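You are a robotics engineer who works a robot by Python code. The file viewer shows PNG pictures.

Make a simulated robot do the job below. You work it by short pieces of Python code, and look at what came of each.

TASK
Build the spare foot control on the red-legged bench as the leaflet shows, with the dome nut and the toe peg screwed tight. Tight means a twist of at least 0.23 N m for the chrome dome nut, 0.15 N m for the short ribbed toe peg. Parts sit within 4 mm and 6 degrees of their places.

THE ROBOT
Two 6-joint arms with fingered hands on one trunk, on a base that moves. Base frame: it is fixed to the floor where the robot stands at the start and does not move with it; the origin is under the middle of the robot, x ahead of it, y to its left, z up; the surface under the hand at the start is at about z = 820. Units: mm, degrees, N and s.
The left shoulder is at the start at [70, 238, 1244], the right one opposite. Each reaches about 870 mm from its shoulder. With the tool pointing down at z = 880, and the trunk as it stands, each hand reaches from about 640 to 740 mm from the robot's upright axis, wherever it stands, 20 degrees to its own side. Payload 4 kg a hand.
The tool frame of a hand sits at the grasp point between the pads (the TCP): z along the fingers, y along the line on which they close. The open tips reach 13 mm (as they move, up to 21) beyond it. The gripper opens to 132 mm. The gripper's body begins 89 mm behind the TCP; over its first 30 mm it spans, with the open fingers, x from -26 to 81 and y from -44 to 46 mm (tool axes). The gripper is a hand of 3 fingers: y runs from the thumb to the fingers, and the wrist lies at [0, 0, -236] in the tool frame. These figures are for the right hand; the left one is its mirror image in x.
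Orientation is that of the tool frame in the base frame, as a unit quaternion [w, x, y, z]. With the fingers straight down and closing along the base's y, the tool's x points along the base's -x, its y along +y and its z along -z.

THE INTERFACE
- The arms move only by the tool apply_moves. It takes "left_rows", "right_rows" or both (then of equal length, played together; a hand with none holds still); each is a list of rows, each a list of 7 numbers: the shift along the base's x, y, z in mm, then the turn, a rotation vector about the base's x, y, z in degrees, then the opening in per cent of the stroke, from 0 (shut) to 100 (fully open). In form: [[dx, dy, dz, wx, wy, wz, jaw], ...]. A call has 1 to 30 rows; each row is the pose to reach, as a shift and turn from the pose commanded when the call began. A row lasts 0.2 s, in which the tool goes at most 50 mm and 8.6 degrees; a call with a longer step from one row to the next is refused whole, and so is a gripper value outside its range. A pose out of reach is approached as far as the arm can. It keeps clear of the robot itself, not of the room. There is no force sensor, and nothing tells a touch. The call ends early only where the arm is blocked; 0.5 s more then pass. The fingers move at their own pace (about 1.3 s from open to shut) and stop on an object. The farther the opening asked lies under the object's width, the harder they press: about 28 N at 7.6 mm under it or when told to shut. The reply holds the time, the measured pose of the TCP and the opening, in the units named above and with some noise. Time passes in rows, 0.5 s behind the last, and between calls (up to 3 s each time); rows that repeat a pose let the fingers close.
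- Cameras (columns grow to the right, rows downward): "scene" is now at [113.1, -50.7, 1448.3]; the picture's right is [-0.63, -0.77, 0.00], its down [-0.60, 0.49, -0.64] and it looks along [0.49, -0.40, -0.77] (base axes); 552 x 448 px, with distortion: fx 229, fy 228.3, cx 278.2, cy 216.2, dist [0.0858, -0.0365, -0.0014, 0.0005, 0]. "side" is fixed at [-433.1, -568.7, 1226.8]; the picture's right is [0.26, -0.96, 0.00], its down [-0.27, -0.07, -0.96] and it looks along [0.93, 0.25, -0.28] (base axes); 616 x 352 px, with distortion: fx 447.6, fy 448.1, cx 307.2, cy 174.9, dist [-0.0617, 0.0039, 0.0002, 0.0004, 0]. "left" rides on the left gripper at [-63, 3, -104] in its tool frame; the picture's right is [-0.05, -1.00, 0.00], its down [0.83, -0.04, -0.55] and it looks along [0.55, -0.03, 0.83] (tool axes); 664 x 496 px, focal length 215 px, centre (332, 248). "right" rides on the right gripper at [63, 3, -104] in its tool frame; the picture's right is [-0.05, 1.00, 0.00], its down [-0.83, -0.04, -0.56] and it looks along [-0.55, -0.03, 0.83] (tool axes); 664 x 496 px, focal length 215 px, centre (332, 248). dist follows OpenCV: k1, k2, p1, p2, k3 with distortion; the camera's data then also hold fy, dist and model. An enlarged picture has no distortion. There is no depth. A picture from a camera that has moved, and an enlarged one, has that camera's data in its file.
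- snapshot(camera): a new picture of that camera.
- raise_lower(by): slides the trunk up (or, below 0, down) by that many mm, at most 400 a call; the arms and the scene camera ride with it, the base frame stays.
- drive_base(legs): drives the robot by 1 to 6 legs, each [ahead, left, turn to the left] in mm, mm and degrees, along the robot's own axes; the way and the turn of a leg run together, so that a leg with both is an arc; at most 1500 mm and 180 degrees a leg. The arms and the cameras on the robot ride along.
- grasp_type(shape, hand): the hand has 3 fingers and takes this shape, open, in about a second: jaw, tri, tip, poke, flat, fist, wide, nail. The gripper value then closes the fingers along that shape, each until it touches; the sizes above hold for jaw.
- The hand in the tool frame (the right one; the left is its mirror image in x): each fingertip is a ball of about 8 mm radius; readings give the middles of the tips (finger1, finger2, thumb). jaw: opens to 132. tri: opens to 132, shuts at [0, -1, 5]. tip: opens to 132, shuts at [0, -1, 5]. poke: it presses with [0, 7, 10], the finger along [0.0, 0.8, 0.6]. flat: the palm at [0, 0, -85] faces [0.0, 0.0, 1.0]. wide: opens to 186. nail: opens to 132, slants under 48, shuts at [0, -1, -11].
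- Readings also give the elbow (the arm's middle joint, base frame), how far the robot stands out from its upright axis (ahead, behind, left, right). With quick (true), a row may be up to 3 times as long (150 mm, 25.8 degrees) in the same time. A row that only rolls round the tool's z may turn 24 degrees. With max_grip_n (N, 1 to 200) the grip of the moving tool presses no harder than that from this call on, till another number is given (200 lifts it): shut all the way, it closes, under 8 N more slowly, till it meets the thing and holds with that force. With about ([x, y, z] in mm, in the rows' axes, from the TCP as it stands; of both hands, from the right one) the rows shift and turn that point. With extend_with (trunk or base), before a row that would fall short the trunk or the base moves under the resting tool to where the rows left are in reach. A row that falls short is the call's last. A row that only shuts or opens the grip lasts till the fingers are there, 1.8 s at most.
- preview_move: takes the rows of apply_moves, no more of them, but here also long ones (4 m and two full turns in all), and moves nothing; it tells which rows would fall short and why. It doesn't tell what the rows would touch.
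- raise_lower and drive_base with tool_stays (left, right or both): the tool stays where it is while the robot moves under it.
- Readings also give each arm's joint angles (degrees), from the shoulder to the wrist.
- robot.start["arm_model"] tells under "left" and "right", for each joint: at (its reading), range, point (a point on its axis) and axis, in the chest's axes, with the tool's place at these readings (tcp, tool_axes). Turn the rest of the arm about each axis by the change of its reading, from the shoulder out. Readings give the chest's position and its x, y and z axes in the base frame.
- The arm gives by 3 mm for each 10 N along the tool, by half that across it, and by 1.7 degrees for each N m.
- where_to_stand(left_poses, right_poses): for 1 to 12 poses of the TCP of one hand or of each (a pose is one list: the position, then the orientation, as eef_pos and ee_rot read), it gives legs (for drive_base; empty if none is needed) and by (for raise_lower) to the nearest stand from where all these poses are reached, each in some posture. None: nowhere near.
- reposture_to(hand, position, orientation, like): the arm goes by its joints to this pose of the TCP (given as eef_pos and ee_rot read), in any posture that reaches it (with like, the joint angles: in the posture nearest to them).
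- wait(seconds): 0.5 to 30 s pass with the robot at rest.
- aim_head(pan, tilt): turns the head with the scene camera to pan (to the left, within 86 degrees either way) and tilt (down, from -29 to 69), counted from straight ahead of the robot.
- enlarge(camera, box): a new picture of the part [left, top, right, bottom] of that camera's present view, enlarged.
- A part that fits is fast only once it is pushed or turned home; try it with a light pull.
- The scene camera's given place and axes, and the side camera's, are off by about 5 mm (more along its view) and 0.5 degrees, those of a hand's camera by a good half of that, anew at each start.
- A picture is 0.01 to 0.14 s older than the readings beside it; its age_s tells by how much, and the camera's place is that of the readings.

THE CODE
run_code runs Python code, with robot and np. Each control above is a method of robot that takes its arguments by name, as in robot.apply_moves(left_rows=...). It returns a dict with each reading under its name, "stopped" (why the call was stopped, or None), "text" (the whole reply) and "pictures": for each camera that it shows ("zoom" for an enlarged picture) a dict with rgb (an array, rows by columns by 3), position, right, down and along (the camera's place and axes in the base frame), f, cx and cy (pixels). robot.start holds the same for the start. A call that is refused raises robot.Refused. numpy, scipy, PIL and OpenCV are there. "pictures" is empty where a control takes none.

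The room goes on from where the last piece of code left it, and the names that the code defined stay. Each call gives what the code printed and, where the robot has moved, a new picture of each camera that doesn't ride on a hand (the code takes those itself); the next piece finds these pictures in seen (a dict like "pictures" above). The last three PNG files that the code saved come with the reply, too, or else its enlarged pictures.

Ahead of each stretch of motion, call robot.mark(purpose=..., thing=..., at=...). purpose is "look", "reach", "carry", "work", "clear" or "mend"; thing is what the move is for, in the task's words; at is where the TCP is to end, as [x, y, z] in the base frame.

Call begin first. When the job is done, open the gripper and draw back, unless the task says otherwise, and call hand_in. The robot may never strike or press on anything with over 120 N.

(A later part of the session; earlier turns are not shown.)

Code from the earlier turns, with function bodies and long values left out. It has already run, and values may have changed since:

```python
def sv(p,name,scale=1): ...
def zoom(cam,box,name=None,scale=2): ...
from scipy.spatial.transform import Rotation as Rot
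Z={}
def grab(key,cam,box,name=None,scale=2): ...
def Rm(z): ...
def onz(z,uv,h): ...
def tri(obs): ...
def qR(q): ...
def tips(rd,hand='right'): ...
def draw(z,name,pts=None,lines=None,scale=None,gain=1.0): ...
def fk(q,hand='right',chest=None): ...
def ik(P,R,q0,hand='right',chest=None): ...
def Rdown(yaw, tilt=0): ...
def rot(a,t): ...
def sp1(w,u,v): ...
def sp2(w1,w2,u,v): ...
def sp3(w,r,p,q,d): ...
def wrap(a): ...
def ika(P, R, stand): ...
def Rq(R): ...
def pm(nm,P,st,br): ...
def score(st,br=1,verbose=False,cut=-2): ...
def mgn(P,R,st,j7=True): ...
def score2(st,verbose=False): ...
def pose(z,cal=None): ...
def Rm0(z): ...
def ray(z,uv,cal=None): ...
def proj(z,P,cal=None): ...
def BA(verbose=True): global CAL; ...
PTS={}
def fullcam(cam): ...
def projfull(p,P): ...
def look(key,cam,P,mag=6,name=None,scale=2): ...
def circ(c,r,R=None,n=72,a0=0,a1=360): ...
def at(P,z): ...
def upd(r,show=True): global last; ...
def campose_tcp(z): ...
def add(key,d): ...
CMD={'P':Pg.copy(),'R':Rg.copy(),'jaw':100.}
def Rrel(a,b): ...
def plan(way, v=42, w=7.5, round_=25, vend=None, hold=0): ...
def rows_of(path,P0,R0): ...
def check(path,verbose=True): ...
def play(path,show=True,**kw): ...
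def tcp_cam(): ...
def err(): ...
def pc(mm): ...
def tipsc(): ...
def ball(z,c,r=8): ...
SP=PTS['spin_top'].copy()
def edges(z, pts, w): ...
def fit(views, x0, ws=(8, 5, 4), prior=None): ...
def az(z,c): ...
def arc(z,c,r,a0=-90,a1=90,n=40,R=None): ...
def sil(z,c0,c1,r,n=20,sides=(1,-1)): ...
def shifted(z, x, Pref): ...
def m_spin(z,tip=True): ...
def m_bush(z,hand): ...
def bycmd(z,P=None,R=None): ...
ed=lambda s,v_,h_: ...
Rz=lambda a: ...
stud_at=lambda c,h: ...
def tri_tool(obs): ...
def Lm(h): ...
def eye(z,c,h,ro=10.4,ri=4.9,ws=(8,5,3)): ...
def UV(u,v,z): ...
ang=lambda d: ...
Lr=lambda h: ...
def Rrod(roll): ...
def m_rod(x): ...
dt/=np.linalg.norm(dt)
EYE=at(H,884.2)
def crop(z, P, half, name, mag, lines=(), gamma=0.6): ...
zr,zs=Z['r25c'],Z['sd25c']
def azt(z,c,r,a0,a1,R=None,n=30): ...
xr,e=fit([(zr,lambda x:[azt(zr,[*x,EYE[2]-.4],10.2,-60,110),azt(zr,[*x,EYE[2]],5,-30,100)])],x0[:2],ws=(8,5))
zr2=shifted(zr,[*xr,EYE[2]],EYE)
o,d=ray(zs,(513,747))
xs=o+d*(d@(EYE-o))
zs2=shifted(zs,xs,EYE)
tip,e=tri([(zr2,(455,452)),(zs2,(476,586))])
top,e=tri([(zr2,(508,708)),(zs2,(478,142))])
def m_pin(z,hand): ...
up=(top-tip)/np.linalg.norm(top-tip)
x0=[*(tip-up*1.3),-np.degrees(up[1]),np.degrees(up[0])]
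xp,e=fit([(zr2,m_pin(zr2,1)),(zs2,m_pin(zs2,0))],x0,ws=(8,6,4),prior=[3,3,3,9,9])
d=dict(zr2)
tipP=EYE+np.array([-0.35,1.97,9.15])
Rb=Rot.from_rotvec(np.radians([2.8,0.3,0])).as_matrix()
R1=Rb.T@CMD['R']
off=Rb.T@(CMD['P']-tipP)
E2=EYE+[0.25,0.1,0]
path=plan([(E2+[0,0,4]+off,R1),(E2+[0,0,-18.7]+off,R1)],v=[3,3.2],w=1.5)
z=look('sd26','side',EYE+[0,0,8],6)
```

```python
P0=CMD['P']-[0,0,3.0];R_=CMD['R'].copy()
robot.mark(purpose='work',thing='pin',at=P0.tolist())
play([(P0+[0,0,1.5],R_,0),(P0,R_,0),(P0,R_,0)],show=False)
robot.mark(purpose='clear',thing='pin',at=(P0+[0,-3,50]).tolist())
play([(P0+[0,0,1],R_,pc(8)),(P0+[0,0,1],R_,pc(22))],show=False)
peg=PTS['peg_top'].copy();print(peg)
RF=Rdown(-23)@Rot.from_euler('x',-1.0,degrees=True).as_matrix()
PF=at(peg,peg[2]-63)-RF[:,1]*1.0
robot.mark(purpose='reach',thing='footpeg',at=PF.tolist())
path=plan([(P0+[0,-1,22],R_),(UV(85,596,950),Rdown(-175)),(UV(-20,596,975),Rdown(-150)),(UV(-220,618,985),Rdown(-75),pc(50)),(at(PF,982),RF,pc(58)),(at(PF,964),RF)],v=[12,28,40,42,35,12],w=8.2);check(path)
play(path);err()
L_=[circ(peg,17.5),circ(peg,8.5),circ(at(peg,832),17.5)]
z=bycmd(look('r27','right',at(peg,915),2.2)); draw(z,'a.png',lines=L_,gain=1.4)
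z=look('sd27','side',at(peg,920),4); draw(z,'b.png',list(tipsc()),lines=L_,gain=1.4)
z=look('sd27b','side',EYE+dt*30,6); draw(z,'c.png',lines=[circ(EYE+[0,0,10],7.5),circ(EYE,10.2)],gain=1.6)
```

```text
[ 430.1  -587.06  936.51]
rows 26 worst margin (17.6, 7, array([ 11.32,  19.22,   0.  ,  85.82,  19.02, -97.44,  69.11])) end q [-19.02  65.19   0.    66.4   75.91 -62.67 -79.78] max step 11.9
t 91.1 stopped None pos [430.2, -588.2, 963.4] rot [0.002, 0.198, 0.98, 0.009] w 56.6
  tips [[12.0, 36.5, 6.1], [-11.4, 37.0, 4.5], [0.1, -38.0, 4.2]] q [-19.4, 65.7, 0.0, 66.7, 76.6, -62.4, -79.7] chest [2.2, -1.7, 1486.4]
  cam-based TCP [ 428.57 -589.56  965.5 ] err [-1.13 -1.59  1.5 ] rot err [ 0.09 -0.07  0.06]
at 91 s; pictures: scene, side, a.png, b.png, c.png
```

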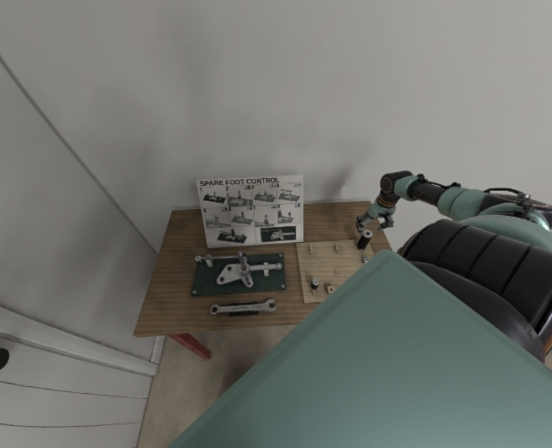

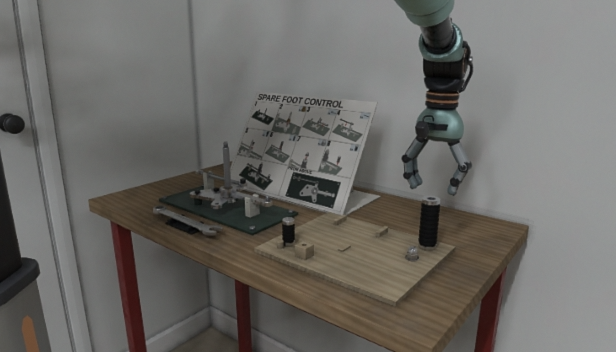

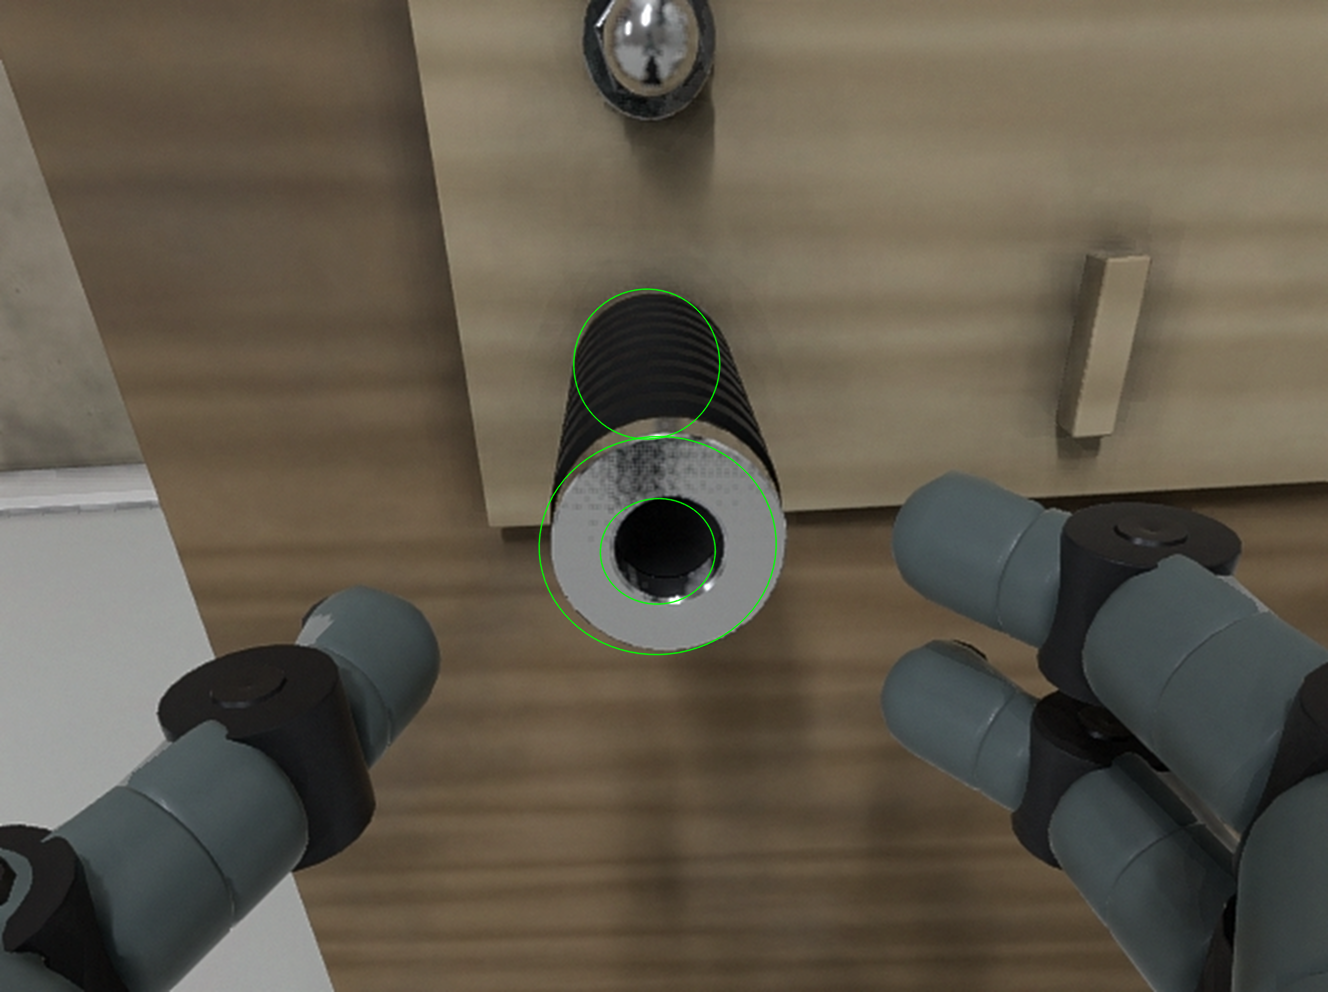

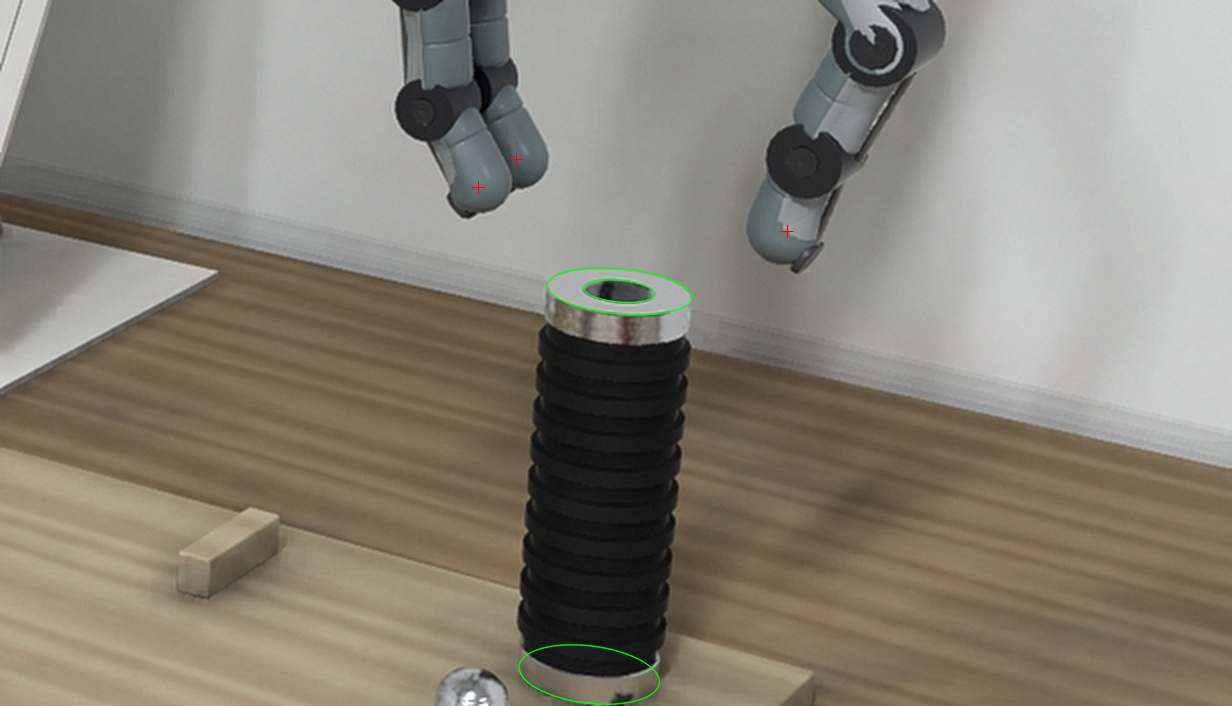

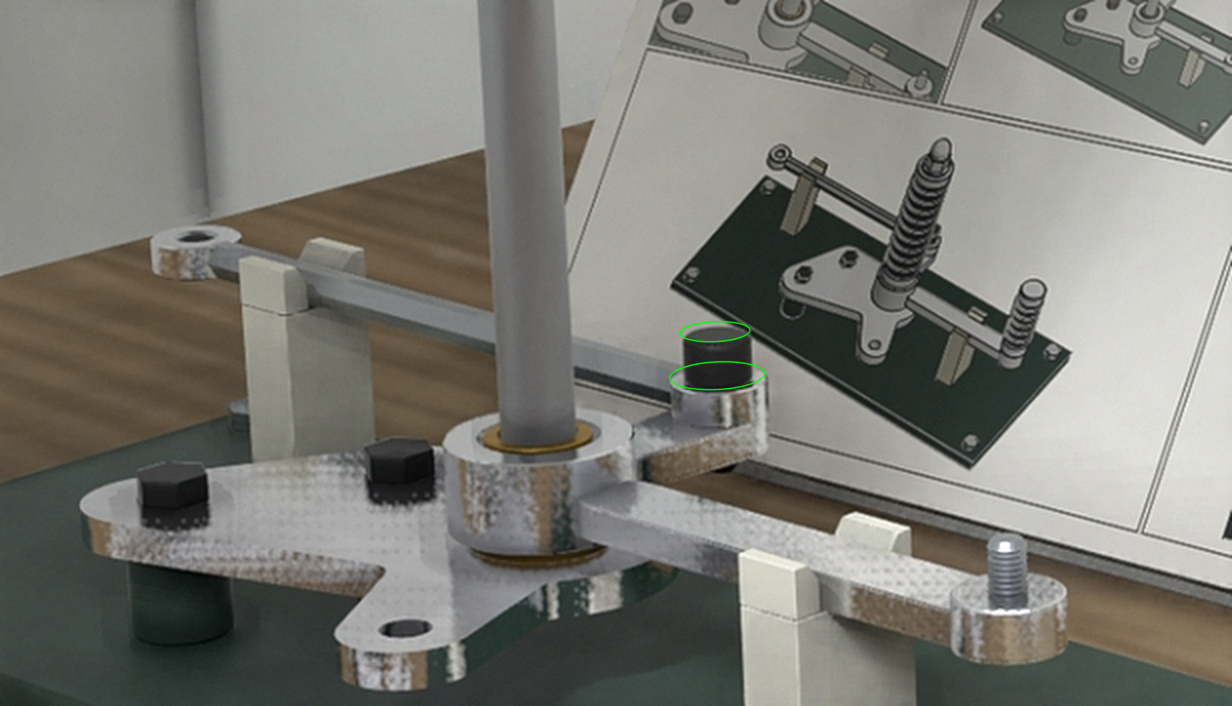

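```python
z=Z['r27'];x,e=fit([(z,lambda x:[circ([*x,peg[2]-.3],17.2,n=60)])],onz(z,(668,548),peg[2])[:2],ws=(6,4));print(x-peg[:2],e)
pg=np.array([*x,peg[2]])
PF=at(pg,peg[2]-62.5)-RF[:,1]*0.9
path=plan([(PF+[0,0,60],RF),(PF+[0,0,12],RF,pc(52)),(PF,RF,pc(46))],v=[16,24,9]);check(path)
play(path+[(PF,RF,0),(PF,RF,0)],max_grip_n=22);err()
z=bycmd(look('r28','right',at(peg,900),1.6)); draw(z,'a.png',lines=[circ(pg,17.2),circ(at(pg,832),17.2)],gain=1.4)
z=look('sd28','side',at(peg,895),3.5); draw(z,'b.png',lines=L_,gain=1.4)
```

```text
[0.42 1.61] 0.9010008851537243
rows 8 worst margin (41.5, 7, array([  0.33,  48.38,   0.  ,  43.51,  59.43, -61.6 , -93.79])) end q [  0.33  48.38   0.    43.51  59.43 -61.6  -93.79] max step 5.5
t 94.7 stopped None pos [429.5, -587.1, 875.3] rot [0.002, 0.198, 0.98, 0.01] w 31.0
  tips [[12.3, 19.8, 5.3], [-12.2, 20.6, 5.0], [-0.3, -25.5, 2.1]] q [-0.1, 48.8, 0.0, 43.7, 60.2, -61.5, -94.1] chest [2.3, -1.2, 1486.4]
  cam-based TCP [ 428.99 -586.67  874.94] err [-1.17 -0.4   0.94] rot err [ 0.16 -0.15  0.01]
at 95 s; pictures: scene, side, a.png, b.png
```

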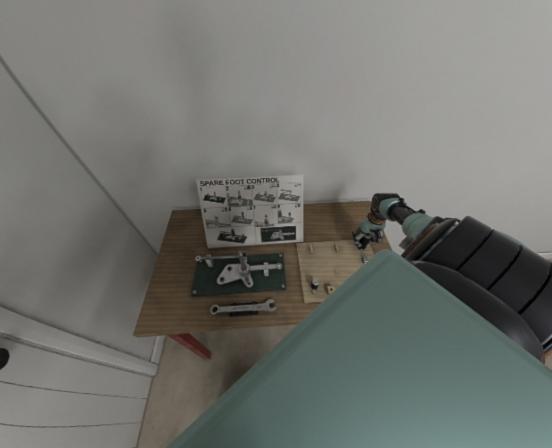

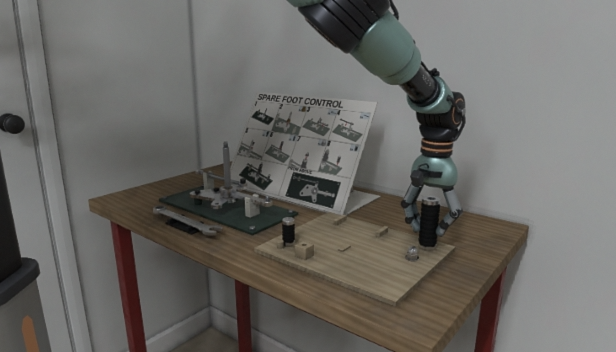

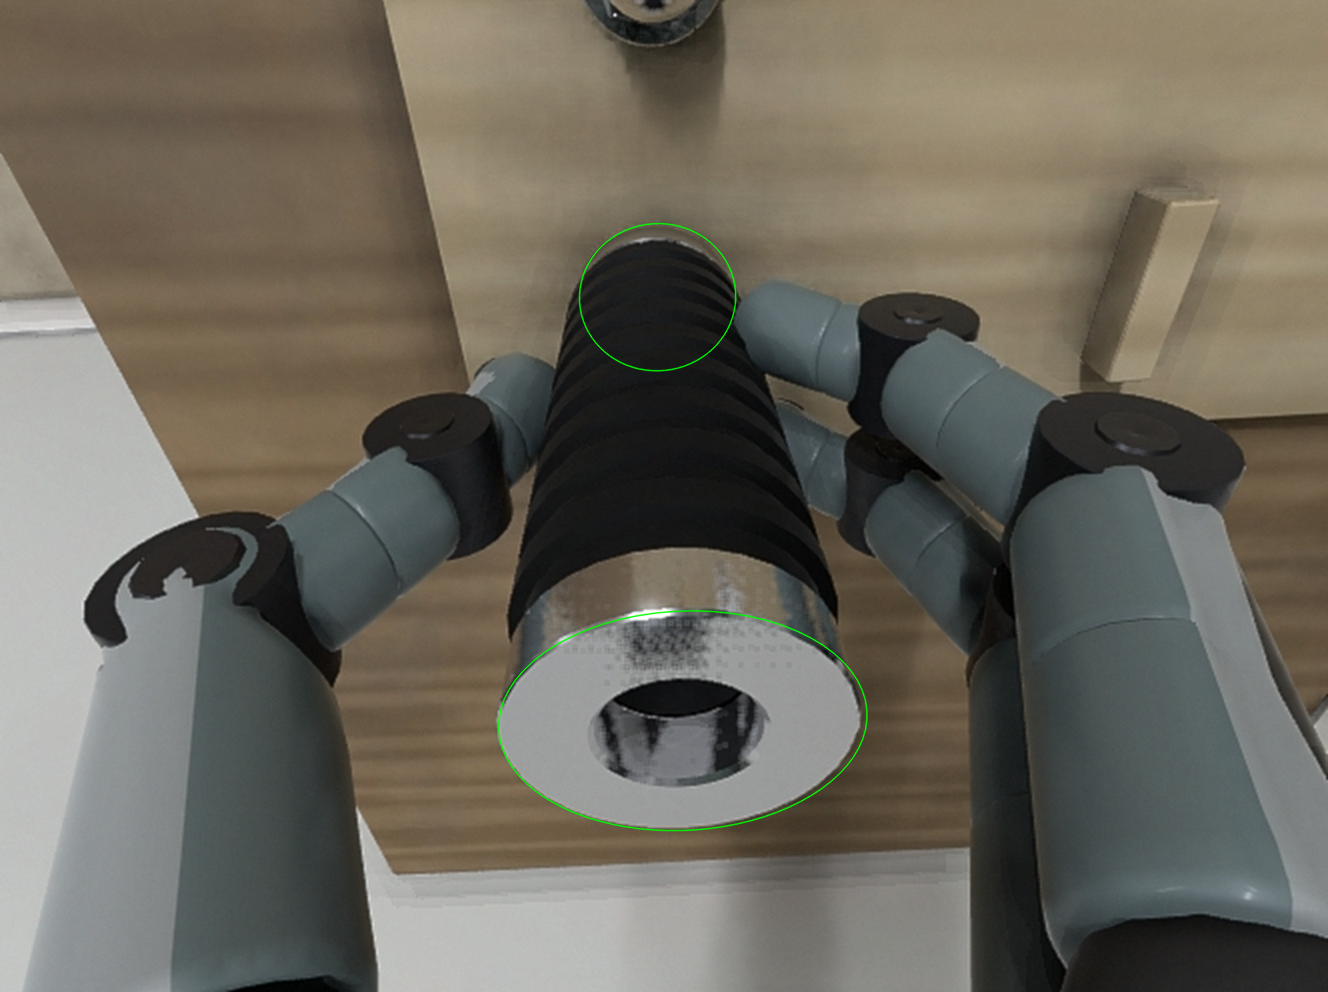

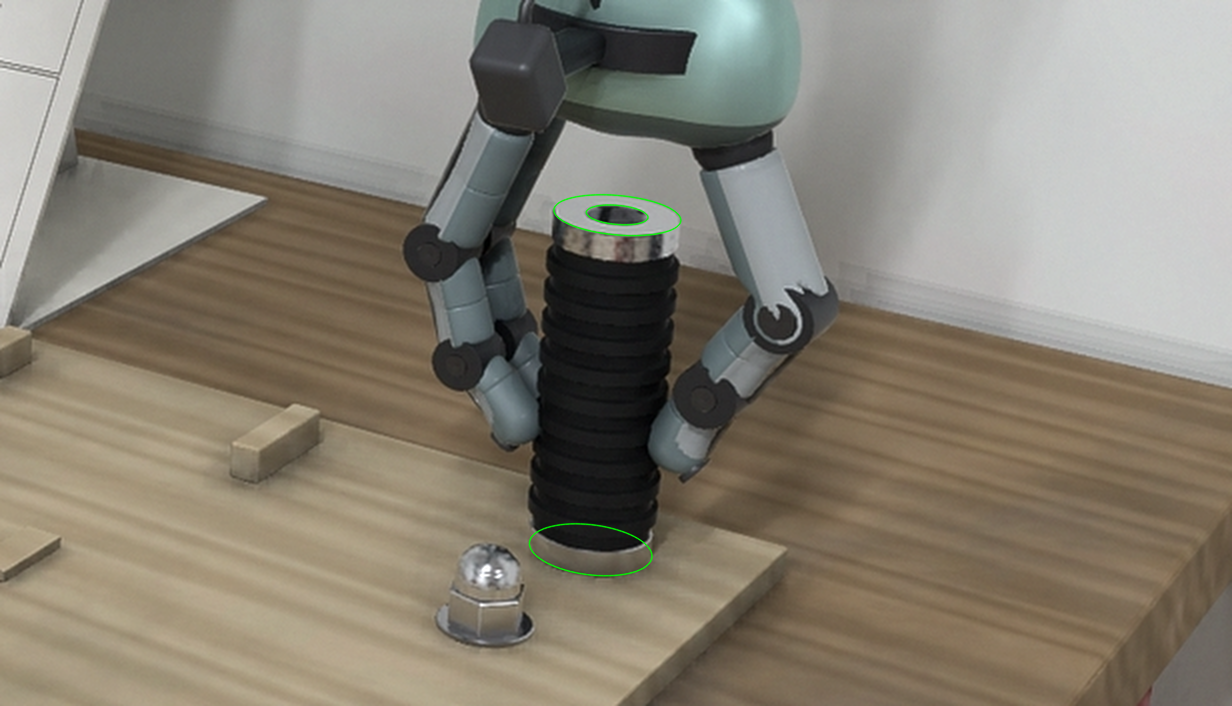

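```python
P0=CMD['P'].copy();offF=P0-at(pg,832.1);PLEN=peg[2]-832.1;print(offF,PLEN)
Ppre=at(SP,SP[2]+8)+offF
robot.mark(purpose='carry',thing='footpeg',at=(at(SP,885)+offF).tolist())
path=plan([(P0+[0,0,25],None),(P0+[10,25,70],None),(UV(-120,610,1010),None),(UV(60,570,1057),None),(Ppre+[0,-4,6],None),(Ppre,None)],v=[12,30,44,38,22,6],hold=1);check(path)
play(path);err()
L_=[circ(at(SP,SP[2]+8),17.2),circ(at(SP,SP[2]+8+PLEN),17.2)]+sil(Z['sd28'],at(SP,985),at(SP,890),7.95)
z=bycmd(grab('r29','right',[170,60,500,400])); draw(z,'a.png',lines=L_[:2]+sil(z,at(SP,985),at(SP,890),7.95),gain=1.5)
z=look('sd29','side',at(SP,1040),4); draw(z,'b.png',lines=L_,gain=1.5)
z=look('sc29','scene',at(SP,1020),6); draw(z,'c.png',lines=L_[:2]+sil(z,at(SP,985),at(SP,890),7.95),gain=1.5)
```

```text
[-0.35 -0.83 41.89] 104.41064478376552
rows 22 worst margin (1.8, 16, array([  18.69,    2.29,    0.  ,   95.  ,    3.29, -113.19,  -54.56])) end q [  19.26   -4.73    0.     92.86   -3.9  -111.61  -55.06] max step 8.1
t 99.4 stopped None pos [542.3, -100.3, 1051.3] rot [0.002, 0.198, 0.98, 0.009] w 30.4
  tips [[12.3, 19.8, 5.3], [-12.2, 20.6, 5.0], [-0.3, -25.5, 2.1]] q [18.9, -4.4, 0.0, 93.8, -3.5, -112.0, -55.2] chest [3.4, 1.8, 1486.3]
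  cam-based TCP [ 541.5   -99.4  1052.14] err [-0.44 -0.65  1.53] rot err [0.04 0.01 0.01]
at 99 s; pictures: scene, side, a.png, b.png, c.png
```

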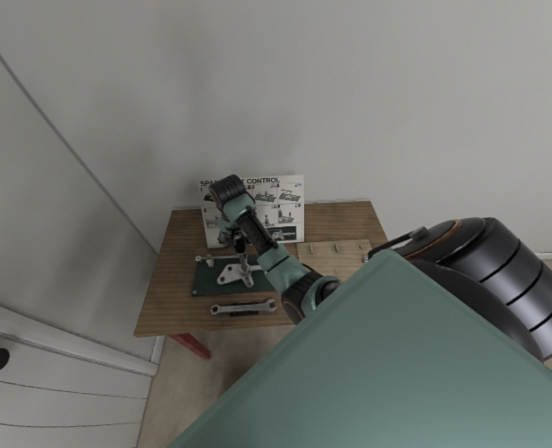

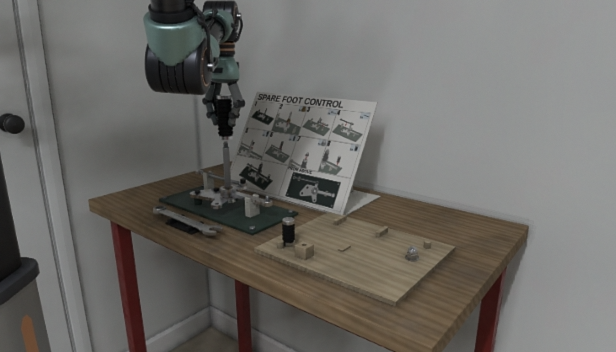

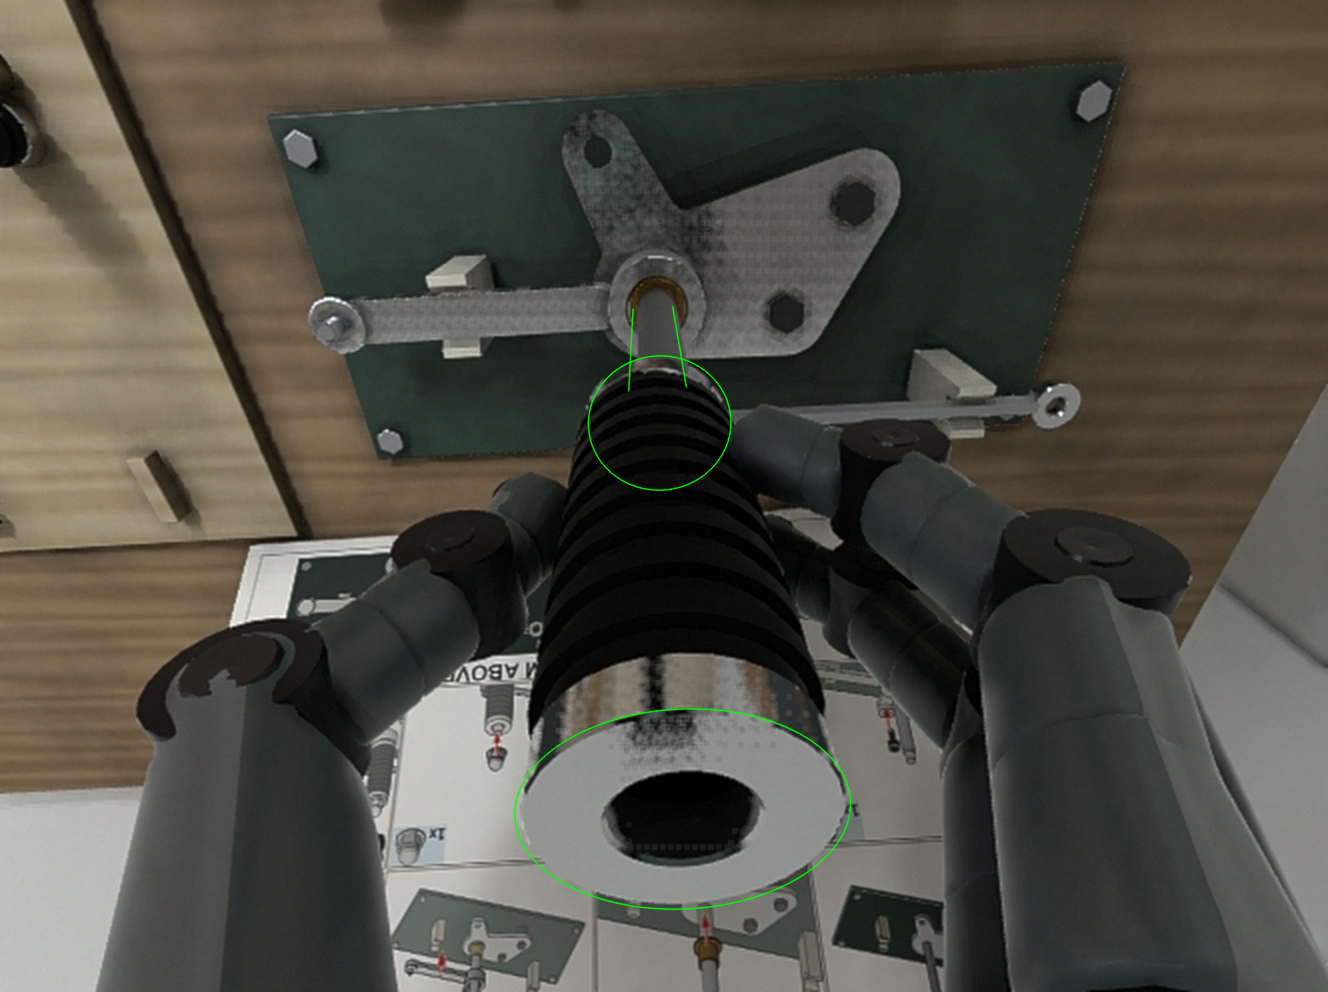

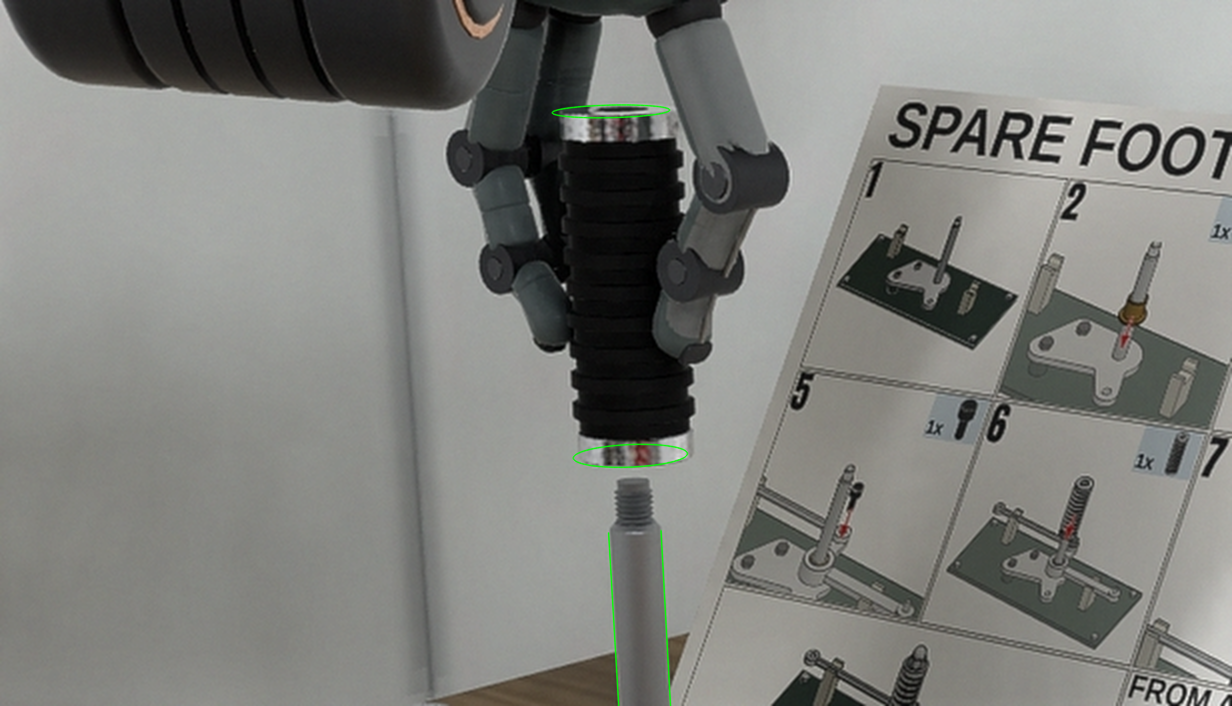

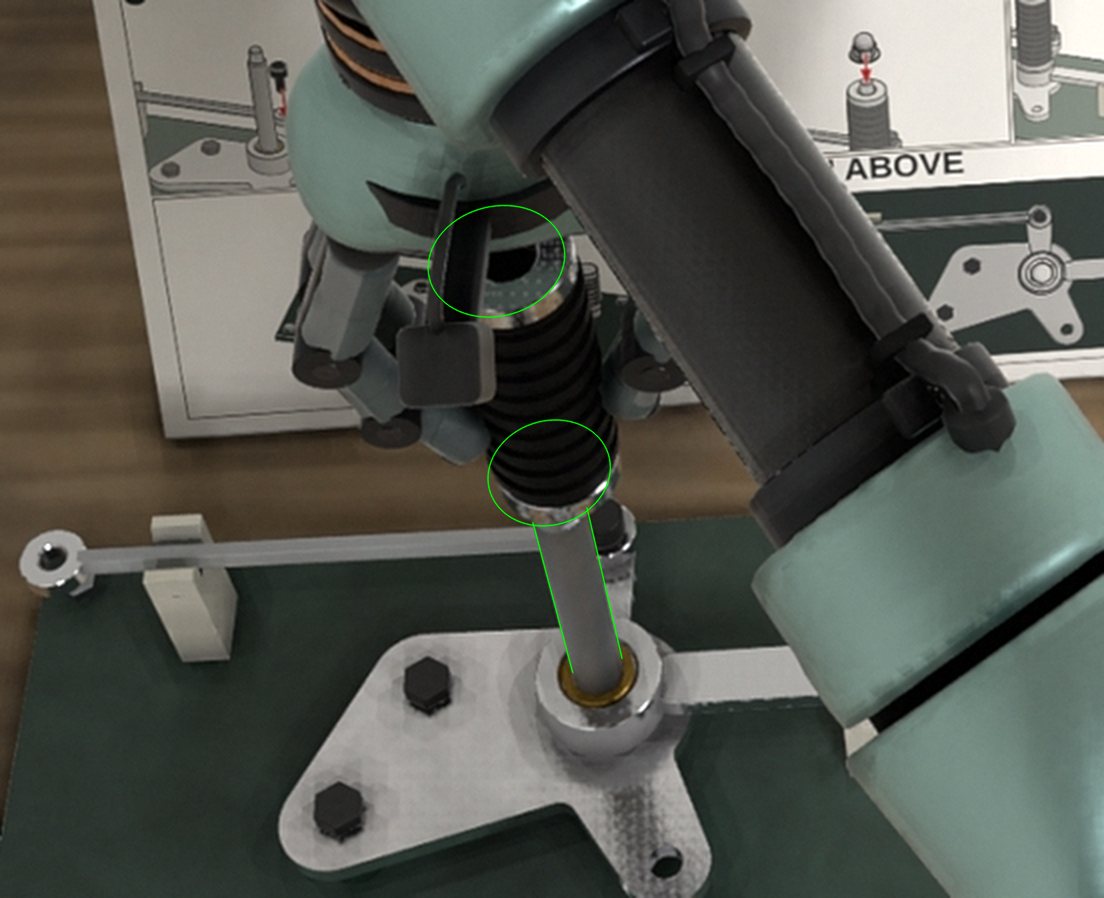

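```python
zs=look('sd29b','side',at(SP,1045),5.2);zc=Z['sc29'];zr=bycmd(look('r29b','right',at(SP,1050),2.3))
xs,e=fit([(zs,lambda x:sil(zs,[SP[0],x[0],x[1]-17],[SP[0],x[0],x[1]-28],7.95)+[circ([SP[0],*x],5,n=40)])],SP[1:],ws=(5,3));print('side',xs-SP[1:],e);zs2=shifted(zs,[SP[0],*xs],SP)
xc,e=fit([(zc,lambda x:sil(zc,[*x,900],[*x,975],7.95)+[arc(zc,[*x,884.9],11.4,-100,100),arc(zc,[*x,884.9],19.6,-120,120)])],SP[:2],ws=(5,3));print('scene',xc-SP[:2],e);zc2=shifted(zc,[*xc,0],at(SP,0))
xr,e=fit([(zr,lambda x:sil(zr,[*x,895],[*x,945],7.95)+[arc(zr,[*x,884.9],11.4,-100,100),arc(zr,[*x,884.9],19.6,-120,120)])],SP[:2],ws=(6,3));print('hand',xr-SP[:2],e);zr2=shifted(zr,[*xr,0],at(SP,0))
def m_peg(z,kind):
    def m(x):
        R=Rot.from_rotvec(np.radians([x[3],x[4],0])).as_matrix();c=np.array(x[:3]);up=R[:,2];t=c+up*PLEN
        if kind=='r': return [circ(t-up*.3,17.1,R,60),arc(z,c+up*.4,17.1,-50,50,R=R)]
        if kind=='s': return sil(z,c+up*1,c+up*6,17.1,8)+sil(z,t-up*6,t-up*1,17.1,8)+[arc(z,c+up*.3,17.1,-70,70,R=R),arc(z,t,17,110,250,R=R)]+sil(z,c+up*9,c+up*25,18.2)
        return [arc(z,c+up*.4,17.1,-70,70,R=R),arc(z,t-up*.3,17.1,10,90,R=R)]
    return m
x0=[SP[0],SP[1]-1.5,SP[2]+8,0,0]
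for V in ([(zr2,'r'),(zs2,'s')],[(zc2,'c'),(zs2,'s')],[(zr2,'r'),(zs2,'s'),(zc2,'c')]):
    xf,e=fit([(z,m_peg(z,k)) for z,k in V],x0,ws=(8,5,3),prior=[5,5,5,5,5]);print(xf[:3]-SP,xf[3:],e)
draw(zr2,'a.png',lines=m_peg(zr2,'r')(xf)+[circ(at(SP,884.9),19.6)],gain=1.5);draw(zs2,'b.png',lines=m_peg(zs2,'s')(xf),gain=1.5)
```

```text
side [-0.32 -0.01] 0.5863220507761095
scene [-0.24  0.26] 0.6385231546577435
hand [0.48 0.23] 0.7840975947836051
[-0.61 -1.65  7.65] [-0.01  0.54] 0.5690368627673634
[-1.22 -2.01  7.87] [0.44 1.17] 0.8632903292890403
[-0.66 -1.54  7.65] [0.65 0.87] 0.8448642370322965
at 99 s; pictures: a.png, b.png
```

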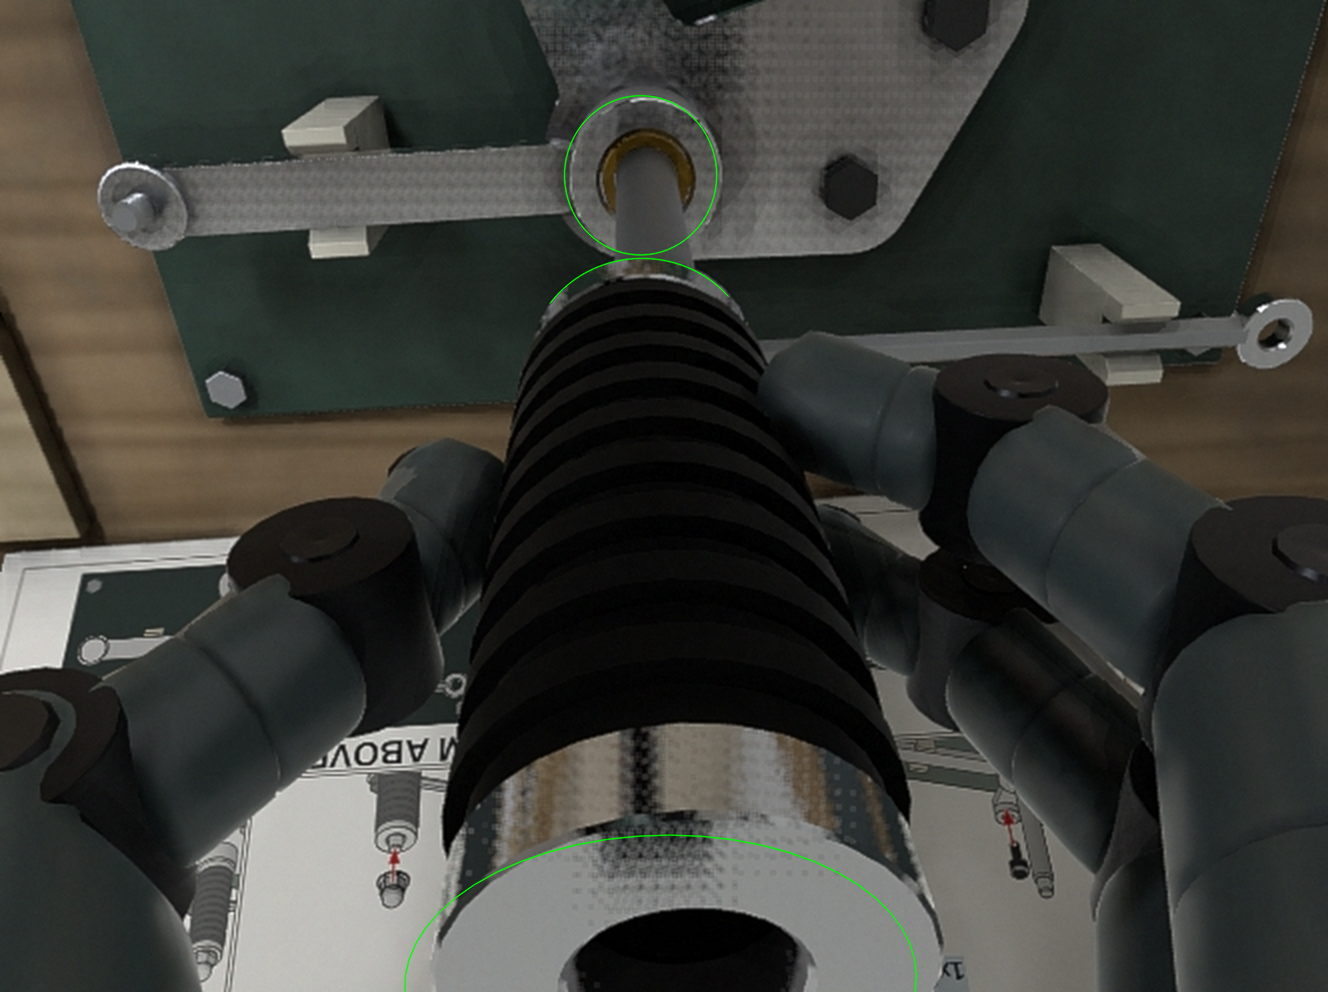

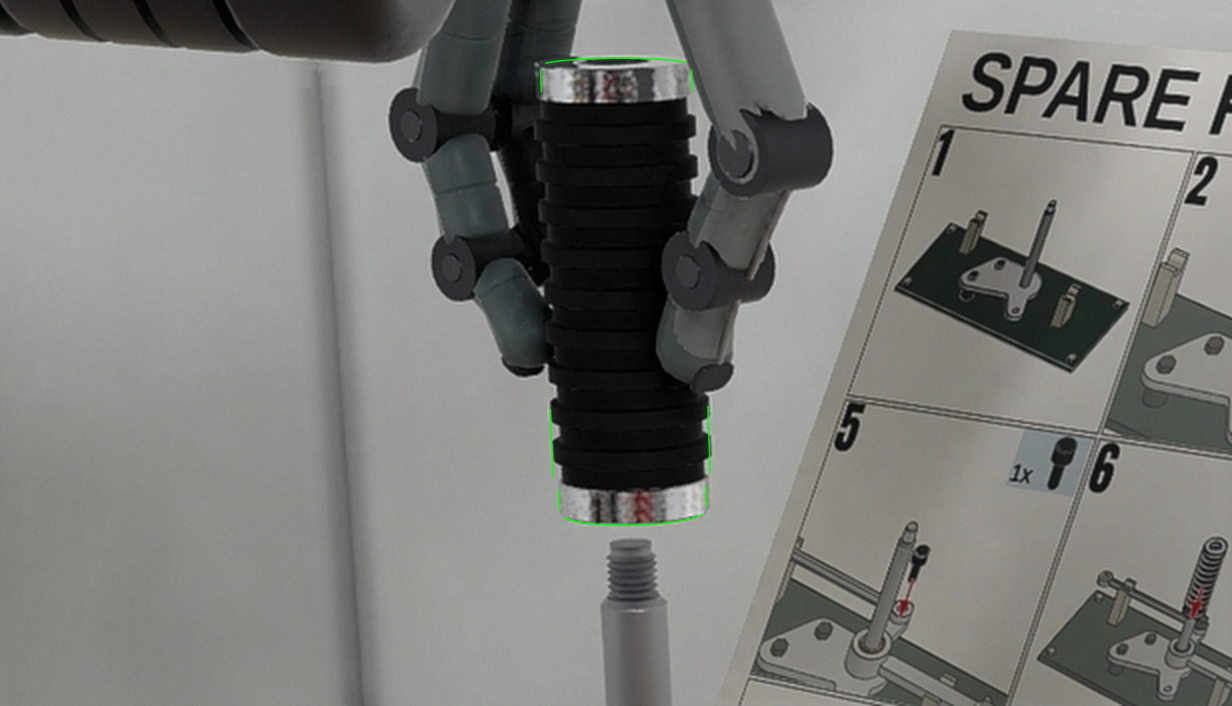

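```python
bot=SP+np.array([-1.4,-1.95,7.7]);Rb=Rot.from_rotvec(np.radians([-0.25,0.45,0])).as_matrix()
R1=Rb.T@CMD['R'];offF=Rb.T@(CMD['P']-bot)
path=plan([(SP+[0,0,4]+offF,R1),(SP+[0,0,-22]+offF,R1),(SP+[0,0,-36]+offF,R1)],v=[3,6,8],w=1);check(path)
play(path);err()
L_=[circ(SP-[0,0,36],17.1),circ(SP+[0,0,PLEN-36],17.1)]
z=look('sd30','side',at(SP,1010),5); draw(z,'b.png',lines=L_,gain=1.5)
```

```text
rows 10 worst margin (3.4, 0, array([  18.91,   -4.32,    0.  ,   93.27,   -3.47, -111.6 ,  -55.06])) end q [  17.04   -4.09    0.     87.93   -3.02 -103.98  -54.74] max step 1.2
t 102.4 stopped None pos [543.5, -97.5, 1008.1] rot [0.007, 0.198, 0.98, 0.012] w 29.9
  tips [[11.5, 18.9, 4.8], [-12.2, 20.6, 5.0], [0.2, -24.8, 4.5]] q [17.0, -4.2, 0.0, 88.4, -3.1, -104.0, -54.9] chest [3.3, 2.0, 1486.2]
  cam-based TCP [ 542.5   -96.29 1007.78] err [-0.5   0.69  0.86] rot err [-0.08 -0.13  0.08]
at 102 s; pictures: scene, side, b.png
```

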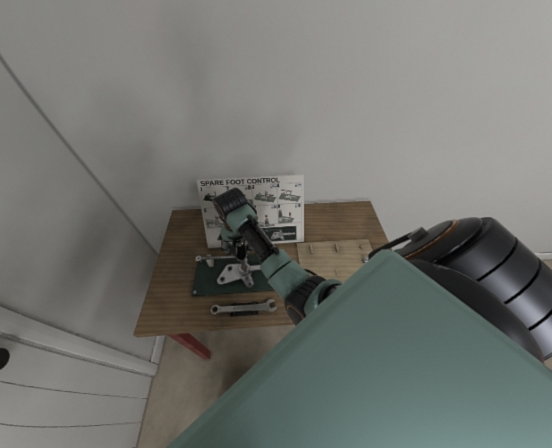

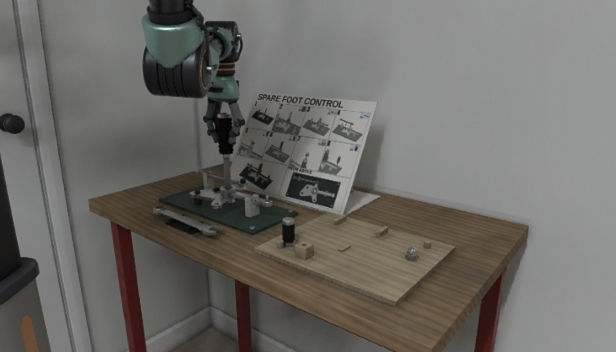

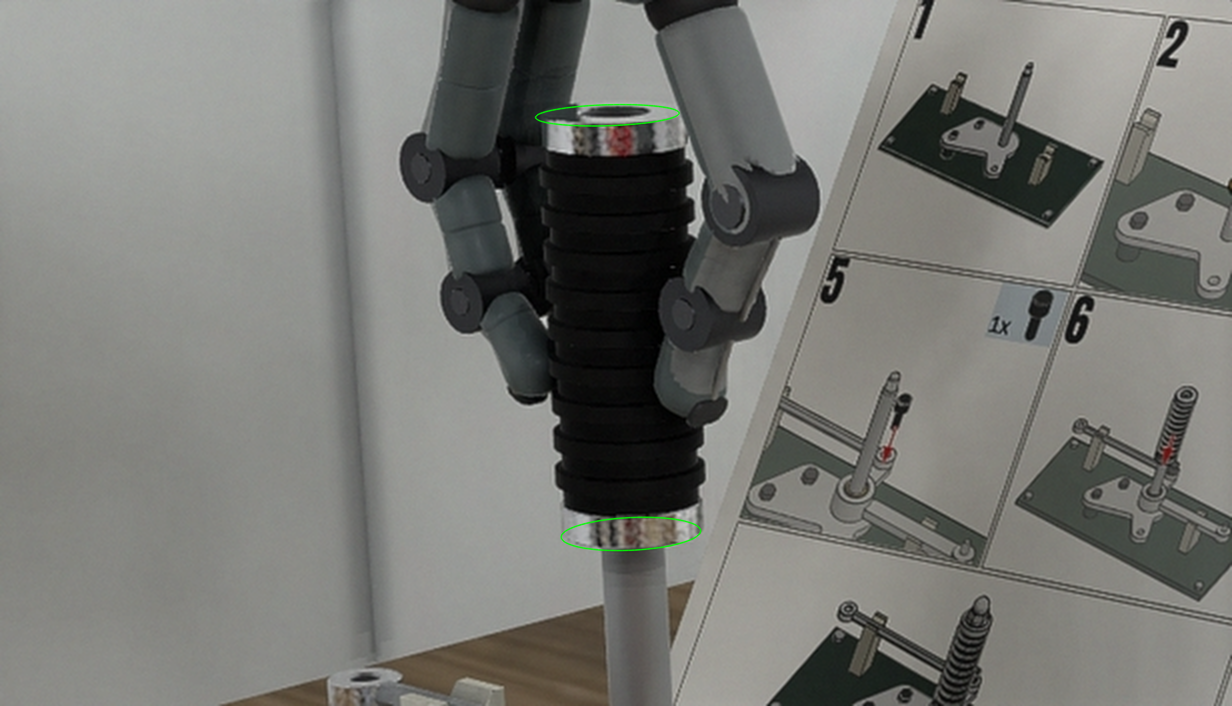

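```python
Pe=at(SP,884.2)+offF
path=plan([(Pe+[0,0,10],None),(Pe,None)],v=[15,5]);check(path)
play(path,max_grip_n=16);err()
L_=[circ(at(SP,884.8),17.1),circ(at(SP,884.8+PLEN),17.1),circ(SP,5)]
z=look('sd31','side',at(SP,935),4.5); draw(z,'b.png',lines=L_,gain=1.6)
z=bycmd(look('r31','right',at(SP,970),1.8)); draw(z,'a.png',gain=1.5)
```

```text
rows 9 worst margin (11.7, 0, array([  16.93,   -4.02,    0.  ,   87.38,   -2.94, -103.32,  -54.71])) end q [ 16.38  -3.37   0.    74.27  -2.25 -89.68 -54.23] max step 2.6
t 104.4 stopped None pos [542.8, -96.9, 928.7] rot [0.006, 0.198, 0.98, 0.012] w 29.6
  tips [[11.9, 19.6, 5.0], [-12.2, 20.6, 5.0], [0.2, -24.8, 4.5]] q [16.3, -3.5, 0.0, 74.7, -2.4, -89.7, -54.3] chest [3.1, 3.1, 1487.9]
  cam-based TCP [542.51 -96.89 927.96] err [-0.49  0.1   1.55] rot err [-0.06 -0.12  0.14]
at 104 s; pictures: scene, side, b.png, a.png
```

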